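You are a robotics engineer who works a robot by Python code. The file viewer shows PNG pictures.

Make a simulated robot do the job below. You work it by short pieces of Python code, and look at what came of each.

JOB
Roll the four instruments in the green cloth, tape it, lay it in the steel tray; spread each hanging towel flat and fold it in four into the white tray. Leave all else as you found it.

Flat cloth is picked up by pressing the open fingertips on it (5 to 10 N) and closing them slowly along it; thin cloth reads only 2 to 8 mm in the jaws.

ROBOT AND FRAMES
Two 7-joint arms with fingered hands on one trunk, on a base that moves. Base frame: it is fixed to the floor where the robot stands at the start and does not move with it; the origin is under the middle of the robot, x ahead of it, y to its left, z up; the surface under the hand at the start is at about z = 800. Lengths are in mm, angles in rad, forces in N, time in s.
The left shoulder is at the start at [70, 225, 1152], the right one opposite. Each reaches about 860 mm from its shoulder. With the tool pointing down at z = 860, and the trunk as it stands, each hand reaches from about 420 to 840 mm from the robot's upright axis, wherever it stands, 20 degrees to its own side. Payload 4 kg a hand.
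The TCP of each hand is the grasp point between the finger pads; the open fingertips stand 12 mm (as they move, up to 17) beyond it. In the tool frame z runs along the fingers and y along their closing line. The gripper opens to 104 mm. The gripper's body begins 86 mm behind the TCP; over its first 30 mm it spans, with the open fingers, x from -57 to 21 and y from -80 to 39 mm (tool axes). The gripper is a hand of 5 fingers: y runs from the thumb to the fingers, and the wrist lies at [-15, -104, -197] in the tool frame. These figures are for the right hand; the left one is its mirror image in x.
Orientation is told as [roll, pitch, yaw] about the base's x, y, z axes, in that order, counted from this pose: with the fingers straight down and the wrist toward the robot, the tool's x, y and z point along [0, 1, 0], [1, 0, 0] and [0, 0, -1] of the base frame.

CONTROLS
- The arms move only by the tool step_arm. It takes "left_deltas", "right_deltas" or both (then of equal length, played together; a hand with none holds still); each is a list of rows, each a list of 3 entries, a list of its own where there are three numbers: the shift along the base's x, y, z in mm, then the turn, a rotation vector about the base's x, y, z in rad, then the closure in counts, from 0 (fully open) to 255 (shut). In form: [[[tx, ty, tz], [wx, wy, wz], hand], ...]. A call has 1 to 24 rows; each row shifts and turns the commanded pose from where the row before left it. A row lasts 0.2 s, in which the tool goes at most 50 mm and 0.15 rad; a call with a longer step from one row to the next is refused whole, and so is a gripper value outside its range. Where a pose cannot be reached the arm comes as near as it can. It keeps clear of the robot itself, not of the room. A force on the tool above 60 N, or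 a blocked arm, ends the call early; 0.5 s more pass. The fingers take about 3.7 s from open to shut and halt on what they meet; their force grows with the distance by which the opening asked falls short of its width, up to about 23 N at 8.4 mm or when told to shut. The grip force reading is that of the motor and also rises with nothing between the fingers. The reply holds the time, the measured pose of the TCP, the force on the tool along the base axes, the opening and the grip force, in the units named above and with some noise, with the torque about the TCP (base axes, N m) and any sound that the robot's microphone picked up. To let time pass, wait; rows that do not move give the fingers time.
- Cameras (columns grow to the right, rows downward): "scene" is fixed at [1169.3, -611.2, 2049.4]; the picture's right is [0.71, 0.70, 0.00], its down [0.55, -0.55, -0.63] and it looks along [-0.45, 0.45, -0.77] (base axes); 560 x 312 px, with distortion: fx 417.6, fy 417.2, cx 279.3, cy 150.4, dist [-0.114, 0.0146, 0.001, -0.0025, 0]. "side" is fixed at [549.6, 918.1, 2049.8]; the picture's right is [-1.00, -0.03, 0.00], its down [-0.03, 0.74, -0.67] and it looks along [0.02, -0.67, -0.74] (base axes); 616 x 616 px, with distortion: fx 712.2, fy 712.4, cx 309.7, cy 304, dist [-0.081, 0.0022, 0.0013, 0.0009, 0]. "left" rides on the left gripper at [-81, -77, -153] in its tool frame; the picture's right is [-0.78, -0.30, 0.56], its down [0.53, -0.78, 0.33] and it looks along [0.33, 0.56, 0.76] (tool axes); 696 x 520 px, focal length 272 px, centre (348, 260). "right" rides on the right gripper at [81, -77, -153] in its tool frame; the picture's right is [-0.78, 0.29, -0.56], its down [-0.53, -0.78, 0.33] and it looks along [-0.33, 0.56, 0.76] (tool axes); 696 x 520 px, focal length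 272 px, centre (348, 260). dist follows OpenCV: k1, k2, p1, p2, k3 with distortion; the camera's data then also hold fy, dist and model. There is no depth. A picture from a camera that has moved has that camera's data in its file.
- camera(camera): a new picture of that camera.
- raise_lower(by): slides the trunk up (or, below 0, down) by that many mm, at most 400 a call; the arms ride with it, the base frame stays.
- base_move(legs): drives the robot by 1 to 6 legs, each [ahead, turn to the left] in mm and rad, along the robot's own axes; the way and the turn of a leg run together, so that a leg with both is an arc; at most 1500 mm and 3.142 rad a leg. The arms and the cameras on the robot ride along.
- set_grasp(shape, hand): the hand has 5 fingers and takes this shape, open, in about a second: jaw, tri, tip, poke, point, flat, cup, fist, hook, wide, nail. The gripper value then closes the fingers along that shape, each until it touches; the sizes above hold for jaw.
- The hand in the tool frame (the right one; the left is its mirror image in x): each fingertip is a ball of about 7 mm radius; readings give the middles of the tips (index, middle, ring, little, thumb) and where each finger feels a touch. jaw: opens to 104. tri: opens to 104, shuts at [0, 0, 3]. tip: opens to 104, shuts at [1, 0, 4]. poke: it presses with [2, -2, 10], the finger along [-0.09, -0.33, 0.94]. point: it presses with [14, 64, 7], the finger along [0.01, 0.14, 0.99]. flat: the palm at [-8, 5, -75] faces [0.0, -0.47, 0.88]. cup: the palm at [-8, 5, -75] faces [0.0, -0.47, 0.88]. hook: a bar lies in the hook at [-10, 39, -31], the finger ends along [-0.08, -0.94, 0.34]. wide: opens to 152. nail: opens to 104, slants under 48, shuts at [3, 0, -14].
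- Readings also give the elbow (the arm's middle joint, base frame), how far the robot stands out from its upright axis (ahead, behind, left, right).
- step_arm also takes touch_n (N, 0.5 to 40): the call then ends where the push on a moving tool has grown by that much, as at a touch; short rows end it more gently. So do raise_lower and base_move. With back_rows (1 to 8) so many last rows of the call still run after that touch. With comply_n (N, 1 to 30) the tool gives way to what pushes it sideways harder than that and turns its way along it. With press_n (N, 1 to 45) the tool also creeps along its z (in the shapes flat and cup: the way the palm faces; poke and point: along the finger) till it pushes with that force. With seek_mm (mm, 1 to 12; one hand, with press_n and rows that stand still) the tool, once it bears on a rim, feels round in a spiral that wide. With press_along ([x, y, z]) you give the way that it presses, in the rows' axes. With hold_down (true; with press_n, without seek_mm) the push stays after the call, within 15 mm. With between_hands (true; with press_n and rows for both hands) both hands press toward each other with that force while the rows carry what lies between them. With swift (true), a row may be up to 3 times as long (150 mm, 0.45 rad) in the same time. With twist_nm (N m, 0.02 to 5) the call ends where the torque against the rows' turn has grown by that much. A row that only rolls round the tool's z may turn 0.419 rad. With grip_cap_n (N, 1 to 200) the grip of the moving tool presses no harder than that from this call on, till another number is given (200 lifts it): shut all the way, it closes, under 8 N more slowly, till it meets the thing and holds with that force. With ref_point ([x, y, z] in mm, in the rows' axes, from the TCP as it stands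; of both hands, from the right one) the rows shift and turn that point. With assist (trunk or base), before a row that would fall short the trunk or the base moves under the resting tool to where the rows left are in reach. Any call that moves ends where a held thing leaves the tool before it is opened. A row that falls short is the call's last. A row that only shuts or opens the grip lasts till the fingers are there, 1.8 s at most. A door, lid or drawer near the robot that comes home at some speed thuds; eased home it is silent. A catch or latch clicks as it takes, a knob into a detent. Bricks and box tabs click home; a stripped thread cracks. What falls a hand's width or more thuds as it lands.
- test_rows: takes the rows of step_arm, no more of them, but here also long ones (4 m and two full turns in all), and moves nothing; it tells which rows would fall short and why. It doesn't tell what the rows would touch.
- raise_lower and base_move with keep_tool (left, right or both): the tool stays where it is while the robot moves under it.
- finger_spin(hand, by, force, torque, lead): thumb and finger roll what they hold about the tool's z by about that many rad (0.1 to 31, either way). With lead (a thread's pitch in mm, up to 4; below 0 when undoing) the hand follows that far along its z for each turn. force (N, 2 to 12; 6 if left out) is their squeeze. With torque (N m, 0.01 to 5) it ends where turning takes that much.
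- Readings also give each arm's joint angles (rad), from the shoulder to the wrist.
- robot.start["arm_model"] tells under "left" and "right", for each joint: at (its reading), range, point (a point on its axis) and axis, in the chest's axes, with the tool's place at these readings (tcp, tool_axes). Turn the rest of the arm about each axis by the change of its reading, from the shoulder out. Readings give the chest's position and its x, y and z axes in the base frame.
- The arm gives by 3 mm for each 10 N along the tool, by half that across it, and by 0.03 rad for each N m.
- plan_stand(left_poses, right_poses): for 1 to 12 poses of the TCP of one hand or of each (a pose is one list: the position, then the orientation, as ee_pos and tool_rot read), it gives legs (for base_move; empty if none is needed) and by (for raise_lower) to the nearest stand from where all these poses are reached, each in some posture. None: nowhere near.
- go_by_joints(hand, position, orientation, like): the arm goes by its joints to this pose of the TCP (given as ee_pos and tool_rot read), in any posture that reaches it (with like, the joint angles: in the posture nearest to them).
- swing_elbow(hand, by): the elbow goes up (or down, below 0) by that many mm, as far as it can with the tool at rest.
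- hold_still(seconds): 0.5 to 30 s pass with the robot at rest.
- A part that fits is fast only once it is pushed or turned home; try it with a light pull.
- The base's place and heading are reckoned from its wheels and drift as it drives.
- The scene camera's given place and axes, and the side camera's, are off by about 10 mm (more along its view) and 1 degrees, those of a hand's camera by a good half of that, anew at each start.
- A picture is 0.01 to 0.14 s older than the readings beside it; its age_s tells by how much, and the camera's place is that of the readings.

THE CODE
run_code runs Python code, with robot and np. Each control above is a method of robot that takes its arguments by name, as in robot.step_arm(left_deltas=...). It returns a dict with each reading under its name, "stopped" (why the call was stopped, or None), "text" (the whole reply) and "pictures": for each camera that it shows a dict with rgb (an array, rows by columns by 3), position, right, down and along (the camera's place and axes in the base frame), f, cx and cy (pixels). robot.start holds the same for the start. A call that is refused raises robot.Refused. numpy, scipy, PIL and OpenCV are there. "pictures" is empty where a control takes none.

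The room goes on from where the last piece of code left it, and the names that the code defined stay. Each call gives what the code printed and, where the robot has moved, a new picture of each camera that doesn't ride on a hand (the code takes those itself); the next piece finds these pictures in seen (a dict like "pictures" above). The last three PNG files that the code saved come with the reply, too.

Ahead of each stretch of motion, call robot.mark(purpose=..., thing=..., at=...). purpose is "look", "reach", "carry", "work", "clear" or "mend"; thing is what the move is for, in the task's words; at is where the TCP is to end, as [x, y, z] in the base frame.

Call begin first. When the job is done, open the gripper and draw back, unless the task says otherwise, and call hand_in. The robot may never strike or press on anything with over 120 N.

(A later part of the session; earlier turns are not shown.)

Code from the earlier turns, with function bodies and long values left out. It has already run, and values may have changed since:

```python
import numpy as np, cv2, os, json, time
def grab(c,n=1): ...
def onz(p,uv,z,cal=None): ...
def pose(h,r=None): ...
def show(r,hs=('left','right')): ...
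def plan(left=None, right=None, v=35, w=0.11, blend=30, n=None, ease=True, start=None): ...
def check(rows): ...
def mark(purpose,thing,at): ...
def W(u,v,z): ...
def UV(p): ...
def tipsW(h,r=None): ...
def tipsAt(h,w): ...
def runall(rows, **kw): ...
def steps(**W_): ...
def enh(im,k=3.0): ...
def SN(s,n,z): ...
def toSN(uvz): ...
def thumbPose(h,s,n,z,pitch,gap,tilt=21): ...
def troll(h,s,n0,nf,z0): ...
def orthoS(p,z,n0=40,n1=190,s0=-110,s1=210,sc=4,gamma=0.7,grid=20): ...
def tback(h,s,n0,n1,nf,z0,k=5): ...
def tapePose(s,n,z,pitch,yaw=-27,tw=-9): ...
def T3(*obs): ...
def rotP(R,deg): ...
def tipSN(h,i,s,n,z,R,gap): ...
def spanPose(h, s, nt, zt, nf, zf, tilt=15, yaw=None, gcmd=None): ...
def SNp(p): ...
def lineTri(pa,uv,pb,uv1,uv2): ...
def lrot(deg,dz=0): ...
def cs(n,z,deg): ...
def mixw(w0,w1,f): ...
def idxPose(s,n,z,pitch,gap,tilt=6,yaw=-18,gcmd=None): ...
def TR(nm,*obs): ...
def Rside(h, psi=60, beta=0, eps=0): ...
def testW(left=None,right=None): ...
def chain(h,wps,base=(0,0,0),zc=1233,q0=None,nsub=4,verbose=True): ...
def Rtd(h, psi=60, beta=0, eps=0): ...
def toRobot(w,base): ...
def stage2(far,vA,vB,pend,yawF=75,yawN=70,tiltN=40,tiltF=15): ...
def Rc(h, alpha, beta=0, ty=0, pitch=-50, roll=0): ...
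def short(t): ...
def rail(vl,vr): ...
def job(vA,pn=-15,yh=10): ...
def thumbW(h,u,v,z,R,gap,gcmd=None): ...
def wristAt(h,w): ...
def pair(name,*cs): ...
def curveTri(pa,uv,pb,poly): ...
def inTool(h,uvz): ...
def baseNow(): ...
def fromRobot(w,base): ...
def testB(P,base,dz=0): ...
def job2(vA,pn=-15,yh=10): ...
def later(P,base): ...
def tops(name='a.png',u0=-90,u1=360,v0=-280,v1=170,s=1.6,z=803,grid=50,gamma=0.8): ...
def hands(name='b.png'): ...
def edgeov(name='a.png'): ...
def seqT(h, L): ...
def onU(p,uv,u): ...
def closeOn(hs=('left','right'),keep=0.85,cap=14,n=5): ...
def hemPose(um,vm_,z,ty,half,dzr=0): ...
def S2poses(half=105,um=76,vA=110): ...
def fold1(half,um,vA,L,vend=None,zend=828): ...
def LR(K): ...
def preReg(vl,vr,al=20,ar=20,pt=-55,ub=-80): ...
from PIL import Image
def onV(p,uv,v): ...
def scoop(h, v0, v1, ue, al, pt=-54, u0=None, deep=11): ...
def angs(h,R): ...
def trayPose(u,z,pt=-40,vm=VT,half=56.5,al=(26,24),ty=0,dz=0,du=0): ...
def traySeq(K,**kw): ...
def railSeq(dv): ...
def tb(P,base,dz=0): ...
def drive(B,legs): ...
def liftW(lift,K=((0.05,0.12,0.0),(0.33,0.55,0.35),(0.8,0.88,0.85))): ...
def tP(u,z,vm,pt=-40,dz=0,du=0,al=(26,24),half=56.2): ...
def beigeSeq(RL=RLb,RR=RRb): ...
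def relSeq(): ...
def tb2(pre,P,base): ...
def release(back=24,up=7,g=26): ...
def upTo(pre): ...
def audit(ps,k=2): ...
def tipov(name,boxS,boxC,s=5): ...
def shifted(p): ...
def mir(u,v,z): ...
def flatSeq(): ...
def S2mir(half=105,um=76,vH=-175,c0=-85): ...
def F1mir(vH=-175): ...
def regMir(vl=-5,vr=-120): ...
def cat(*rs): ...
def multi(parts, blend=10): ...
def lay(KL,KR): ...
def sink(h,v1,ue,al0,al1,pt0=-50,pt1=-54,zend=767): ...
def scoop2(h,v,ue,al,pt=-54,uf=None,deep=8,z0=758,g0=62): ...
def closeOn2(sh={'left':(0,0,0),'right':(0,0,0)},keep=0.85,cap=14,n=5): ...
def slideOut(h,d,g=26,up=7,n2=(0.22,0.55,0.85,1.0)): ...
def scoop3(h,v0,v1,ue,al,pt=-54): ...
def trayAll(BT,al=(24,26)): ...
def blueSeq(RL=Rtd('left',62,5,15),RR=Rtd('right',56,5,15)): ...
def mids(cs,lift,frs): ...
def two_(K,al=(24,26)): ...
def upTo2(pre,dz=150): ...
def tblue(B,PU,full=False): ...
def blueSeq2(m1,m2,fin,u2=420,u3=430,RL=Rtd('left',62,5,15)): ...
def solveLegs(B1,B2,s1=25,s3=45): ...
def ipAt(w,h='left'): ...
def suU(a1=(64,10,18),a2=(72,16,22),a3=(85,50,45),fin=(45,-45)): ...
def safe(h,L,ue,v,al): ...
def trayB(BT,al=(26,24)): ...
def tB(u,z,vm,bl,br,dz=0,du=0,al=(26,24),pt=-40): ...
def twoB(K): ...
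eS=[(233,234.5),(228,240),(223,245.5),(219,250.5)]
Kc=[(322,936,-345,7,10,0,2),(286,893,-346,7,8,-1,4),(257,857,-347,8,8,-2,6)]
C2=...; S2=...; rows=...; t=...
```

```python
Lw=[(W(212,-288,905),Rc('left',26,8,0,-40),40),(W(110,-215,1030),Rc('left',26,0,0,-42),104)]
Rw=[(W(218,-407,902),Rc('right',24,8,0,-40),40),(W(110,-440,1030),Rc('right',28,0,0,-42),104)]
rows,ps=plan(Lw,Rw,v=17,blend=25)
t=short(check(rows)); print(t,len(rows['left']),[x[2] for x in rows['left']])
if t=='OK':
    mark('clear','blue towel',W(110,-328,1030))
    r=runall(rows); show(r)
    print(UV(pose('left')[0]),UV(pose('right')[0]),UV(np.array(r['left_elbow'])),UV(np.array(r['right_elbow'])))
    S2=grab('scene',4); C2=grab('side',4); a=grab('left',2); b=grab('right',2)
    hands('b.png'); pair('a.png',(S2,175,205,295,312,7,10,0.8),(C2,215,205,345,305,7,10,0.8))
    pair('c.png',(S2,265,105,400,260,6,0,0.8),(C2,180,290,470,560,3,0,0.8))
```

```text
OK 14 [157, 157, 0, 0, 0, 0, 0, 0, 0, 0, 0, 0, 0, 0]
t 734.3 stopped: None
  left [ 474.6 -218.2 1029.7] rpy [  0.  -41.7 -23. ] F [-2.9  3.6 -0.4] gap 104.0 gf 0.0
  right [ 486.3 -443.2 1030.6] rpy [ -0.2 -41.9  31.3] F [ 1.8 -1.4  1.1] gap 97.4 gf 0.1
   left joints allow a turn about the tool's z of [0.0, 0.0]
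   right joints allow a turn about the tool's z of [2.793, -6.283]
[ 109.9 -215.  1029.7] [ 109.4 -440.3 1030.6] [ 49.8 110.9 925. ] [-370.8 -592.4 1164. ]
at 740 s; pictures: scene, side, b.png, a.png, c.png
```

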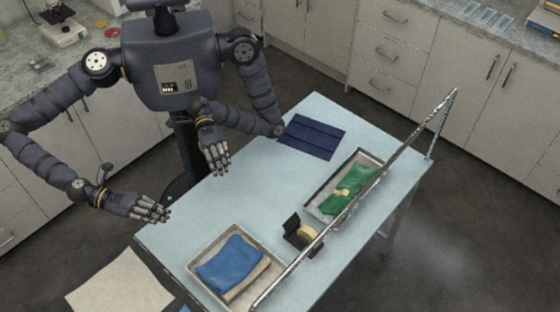

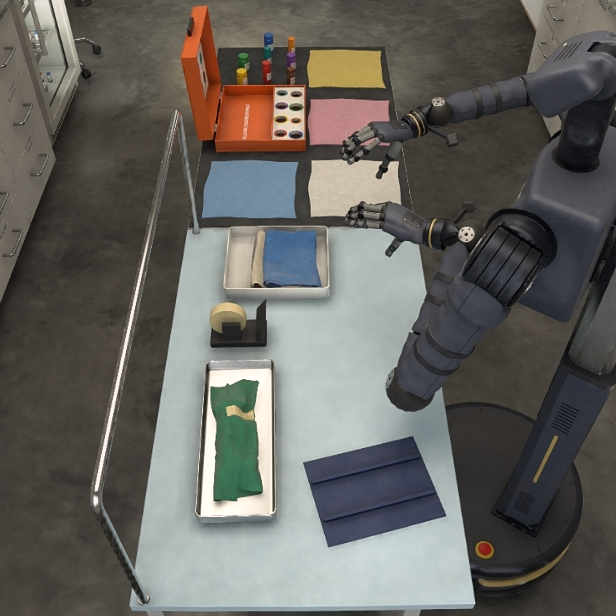

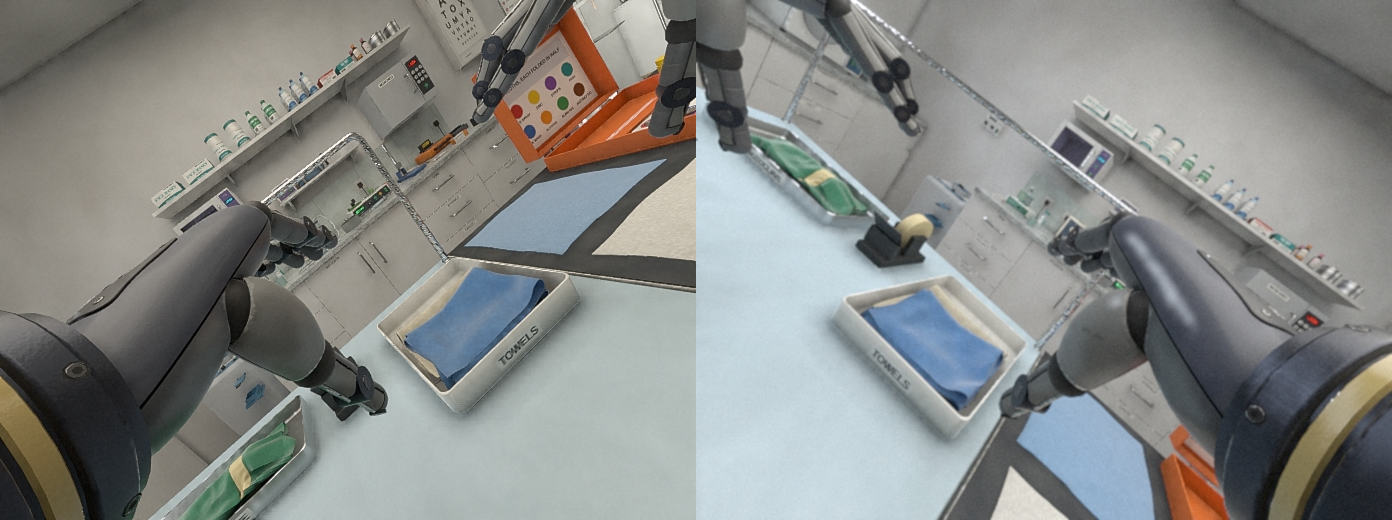

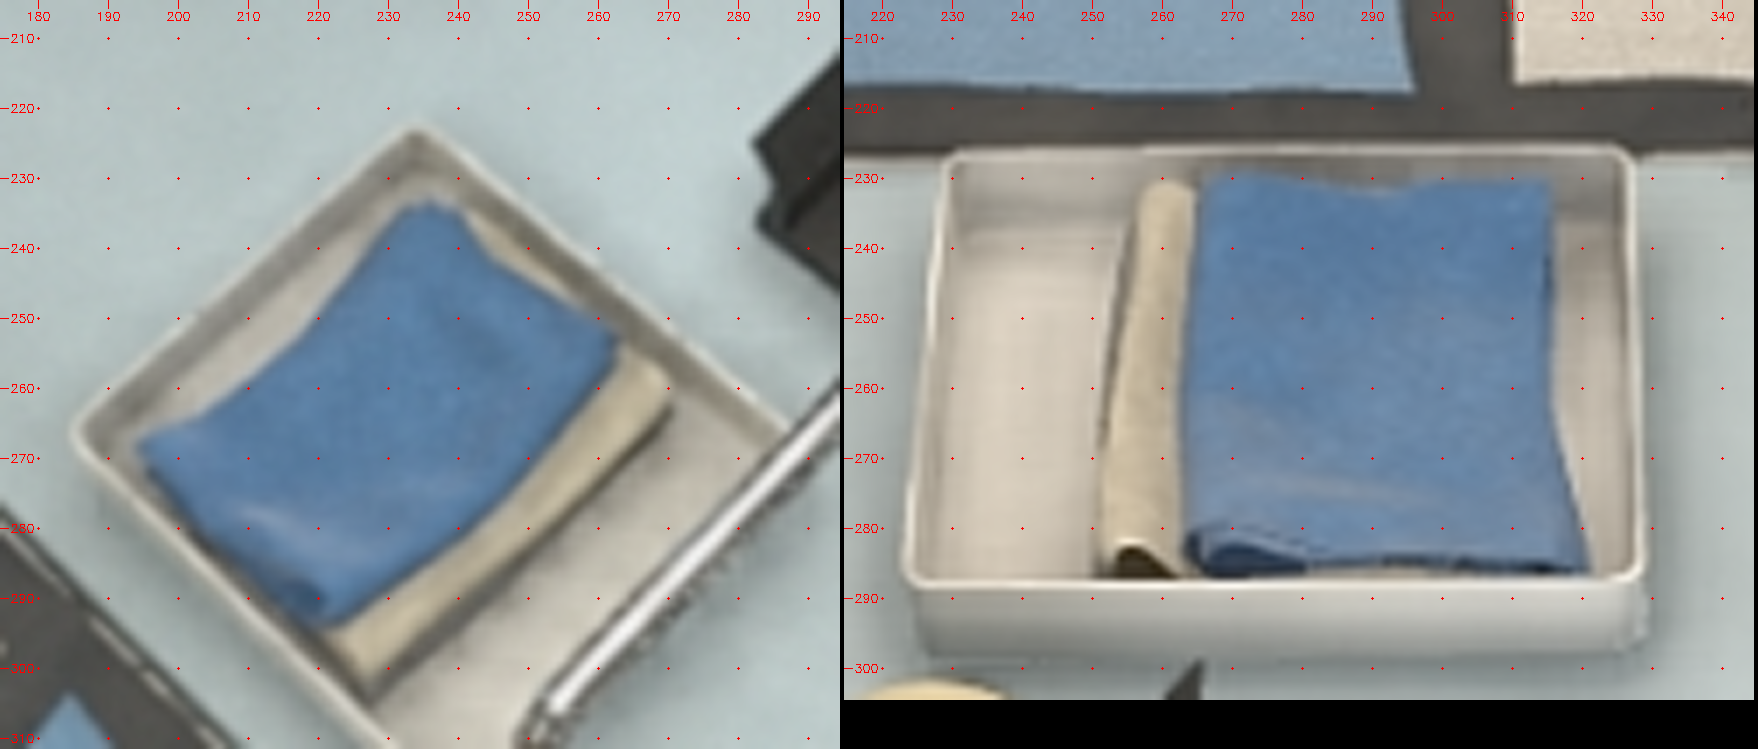

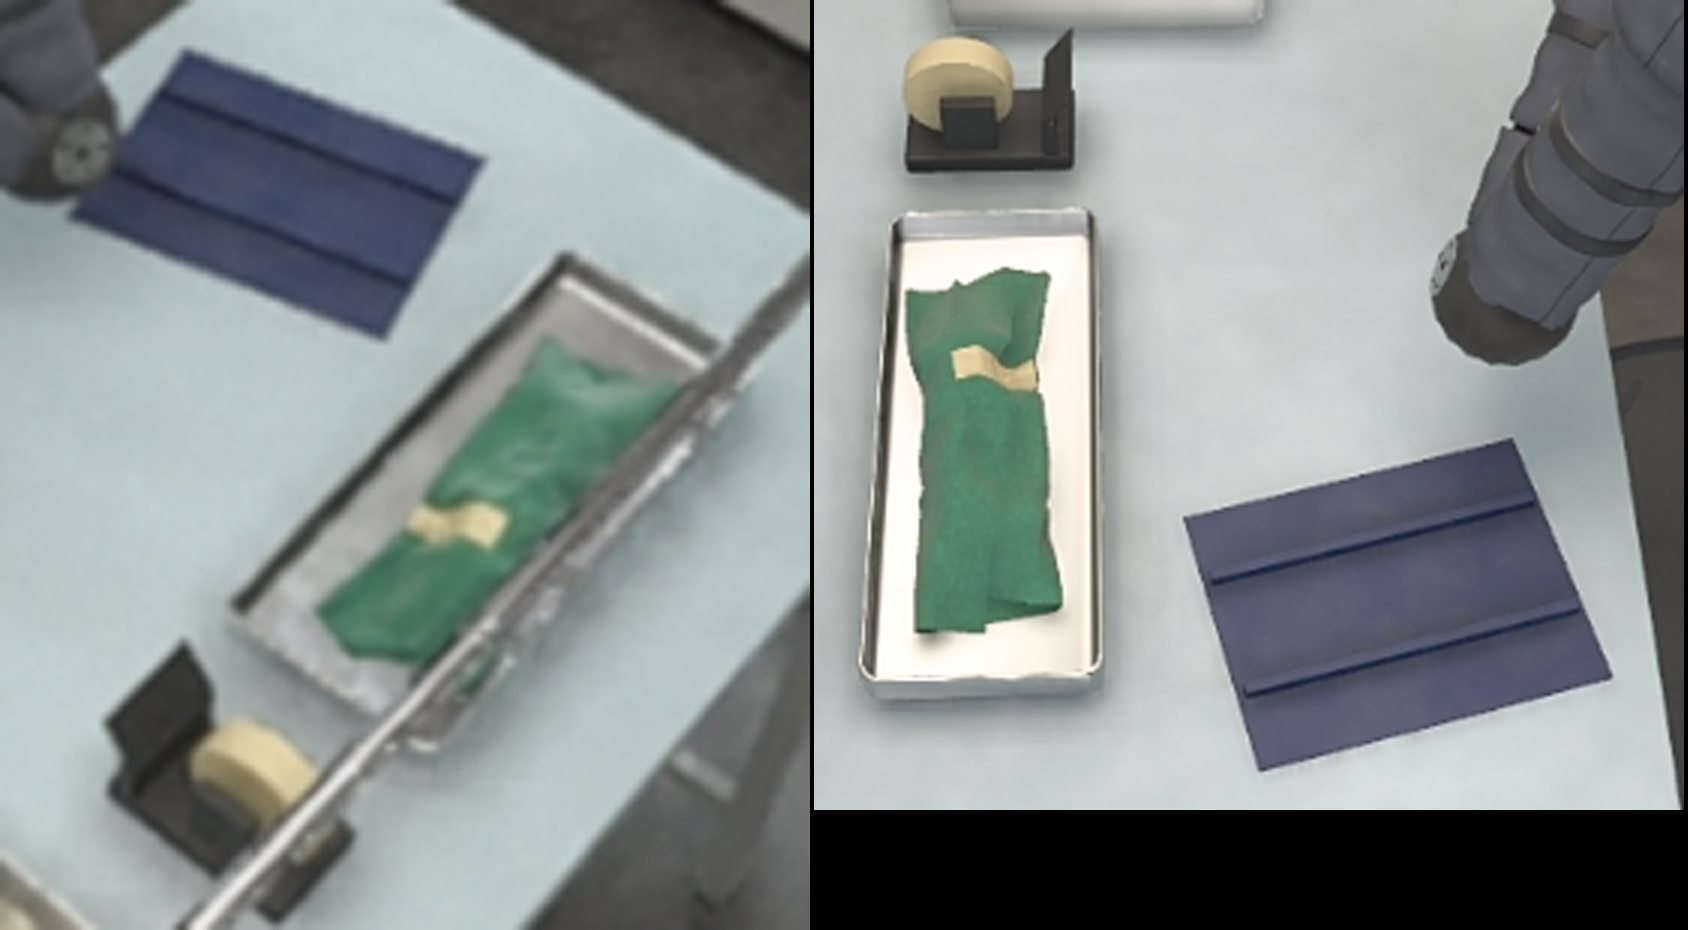

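```python
P0=robot.start['pictures']
s0=P0['side']['rgb'].astype(np.float32); s1=C2['rgb']
d=np.abs(cv2.GaussianBlur(s0,(3,3),0)-cv2.GaussianBlur(s1,(3,3),0)).max(2)
Image.fromarray(np.hstack([s0,s1,np.dstack([d*3]*3)]).clip(0,255).astype(np.uint8)).save('a.png')
c0=P0['scene']['rgb'].astype(np.float32); c1=S2['rgb']
Image.fromarray(cv2.resize(np.hstack([c0,c1]),None,fx=1.6,fy=1.6).clip(0,255).astype(np.uint8)).save('b.png')
TR('blue NL',(C2,(319.5,283)),(S2,(235,233))); TR('blue NR',(C2,(315.5,230.5)),(S2,(194,268))); TR('blue FL',(C2,(264.5,280.5)),(S2,(262.5,252.5))); TR('blue FR',(C2,(265.5,229.5)),(S2,(222,293)))
```

```text
blue NL [ 219.8 -258.2  826.6] [-0.9  0.4 -1.2 -0.7]
blue NR [ 224.3 -432.3  837.9] [ 0.2 -0.1  0.2  0.1]
blue FL [ 346.8 -252.8  843.7] [ 0.1 -0.   0.1  0.1]
blue FR [ 349.8 -429.5  845. ] [ 0.3 -0.1  0.3  0.2]
at 740 s; pictures: a.png, b.png
```

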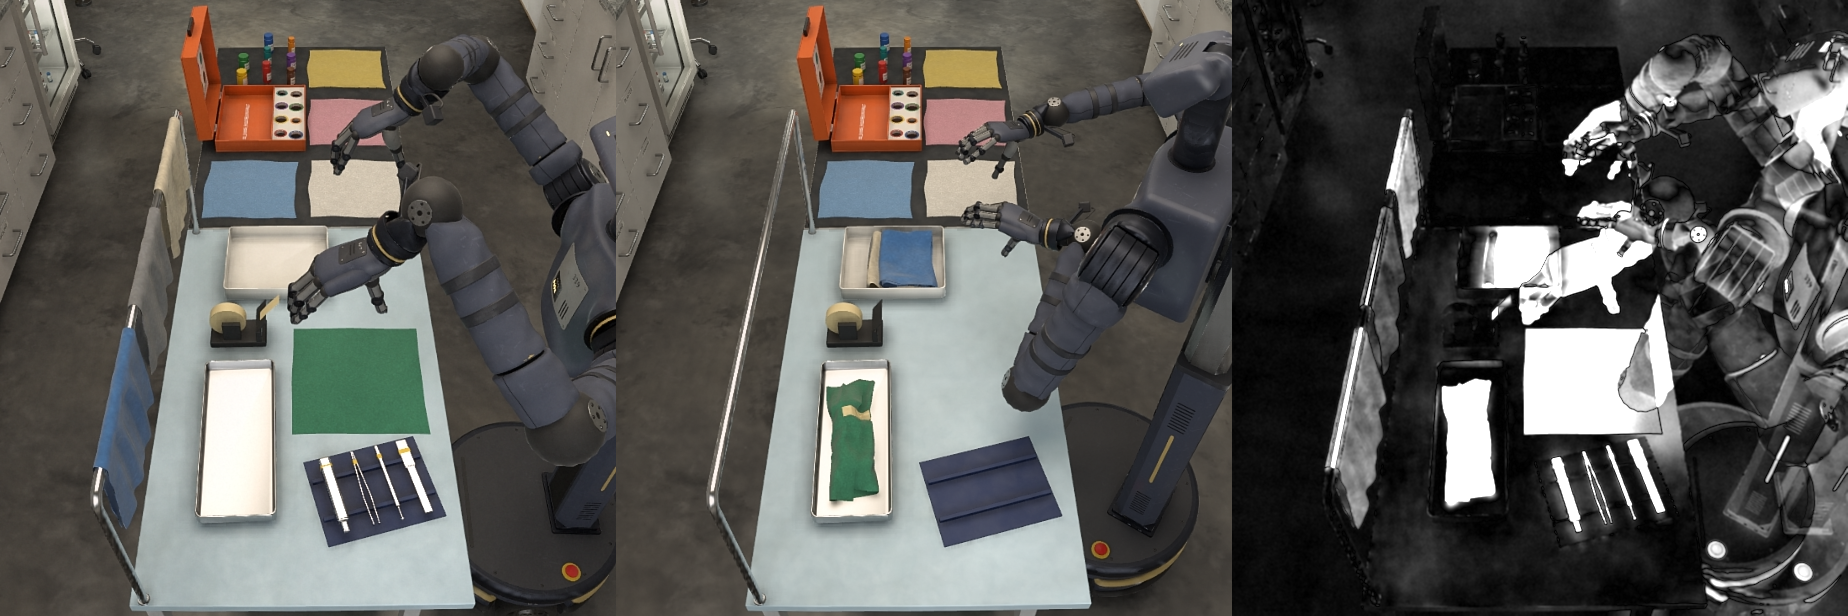

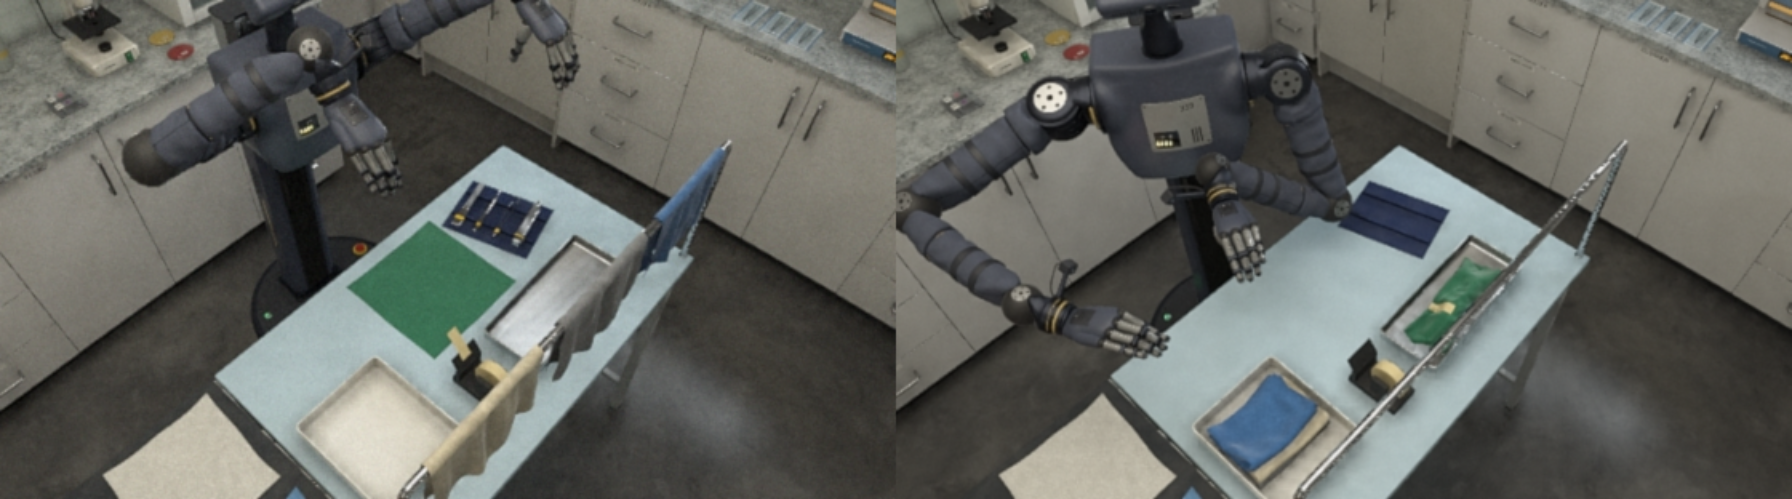

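Request:
hand_in()

```text
Handed in.
```

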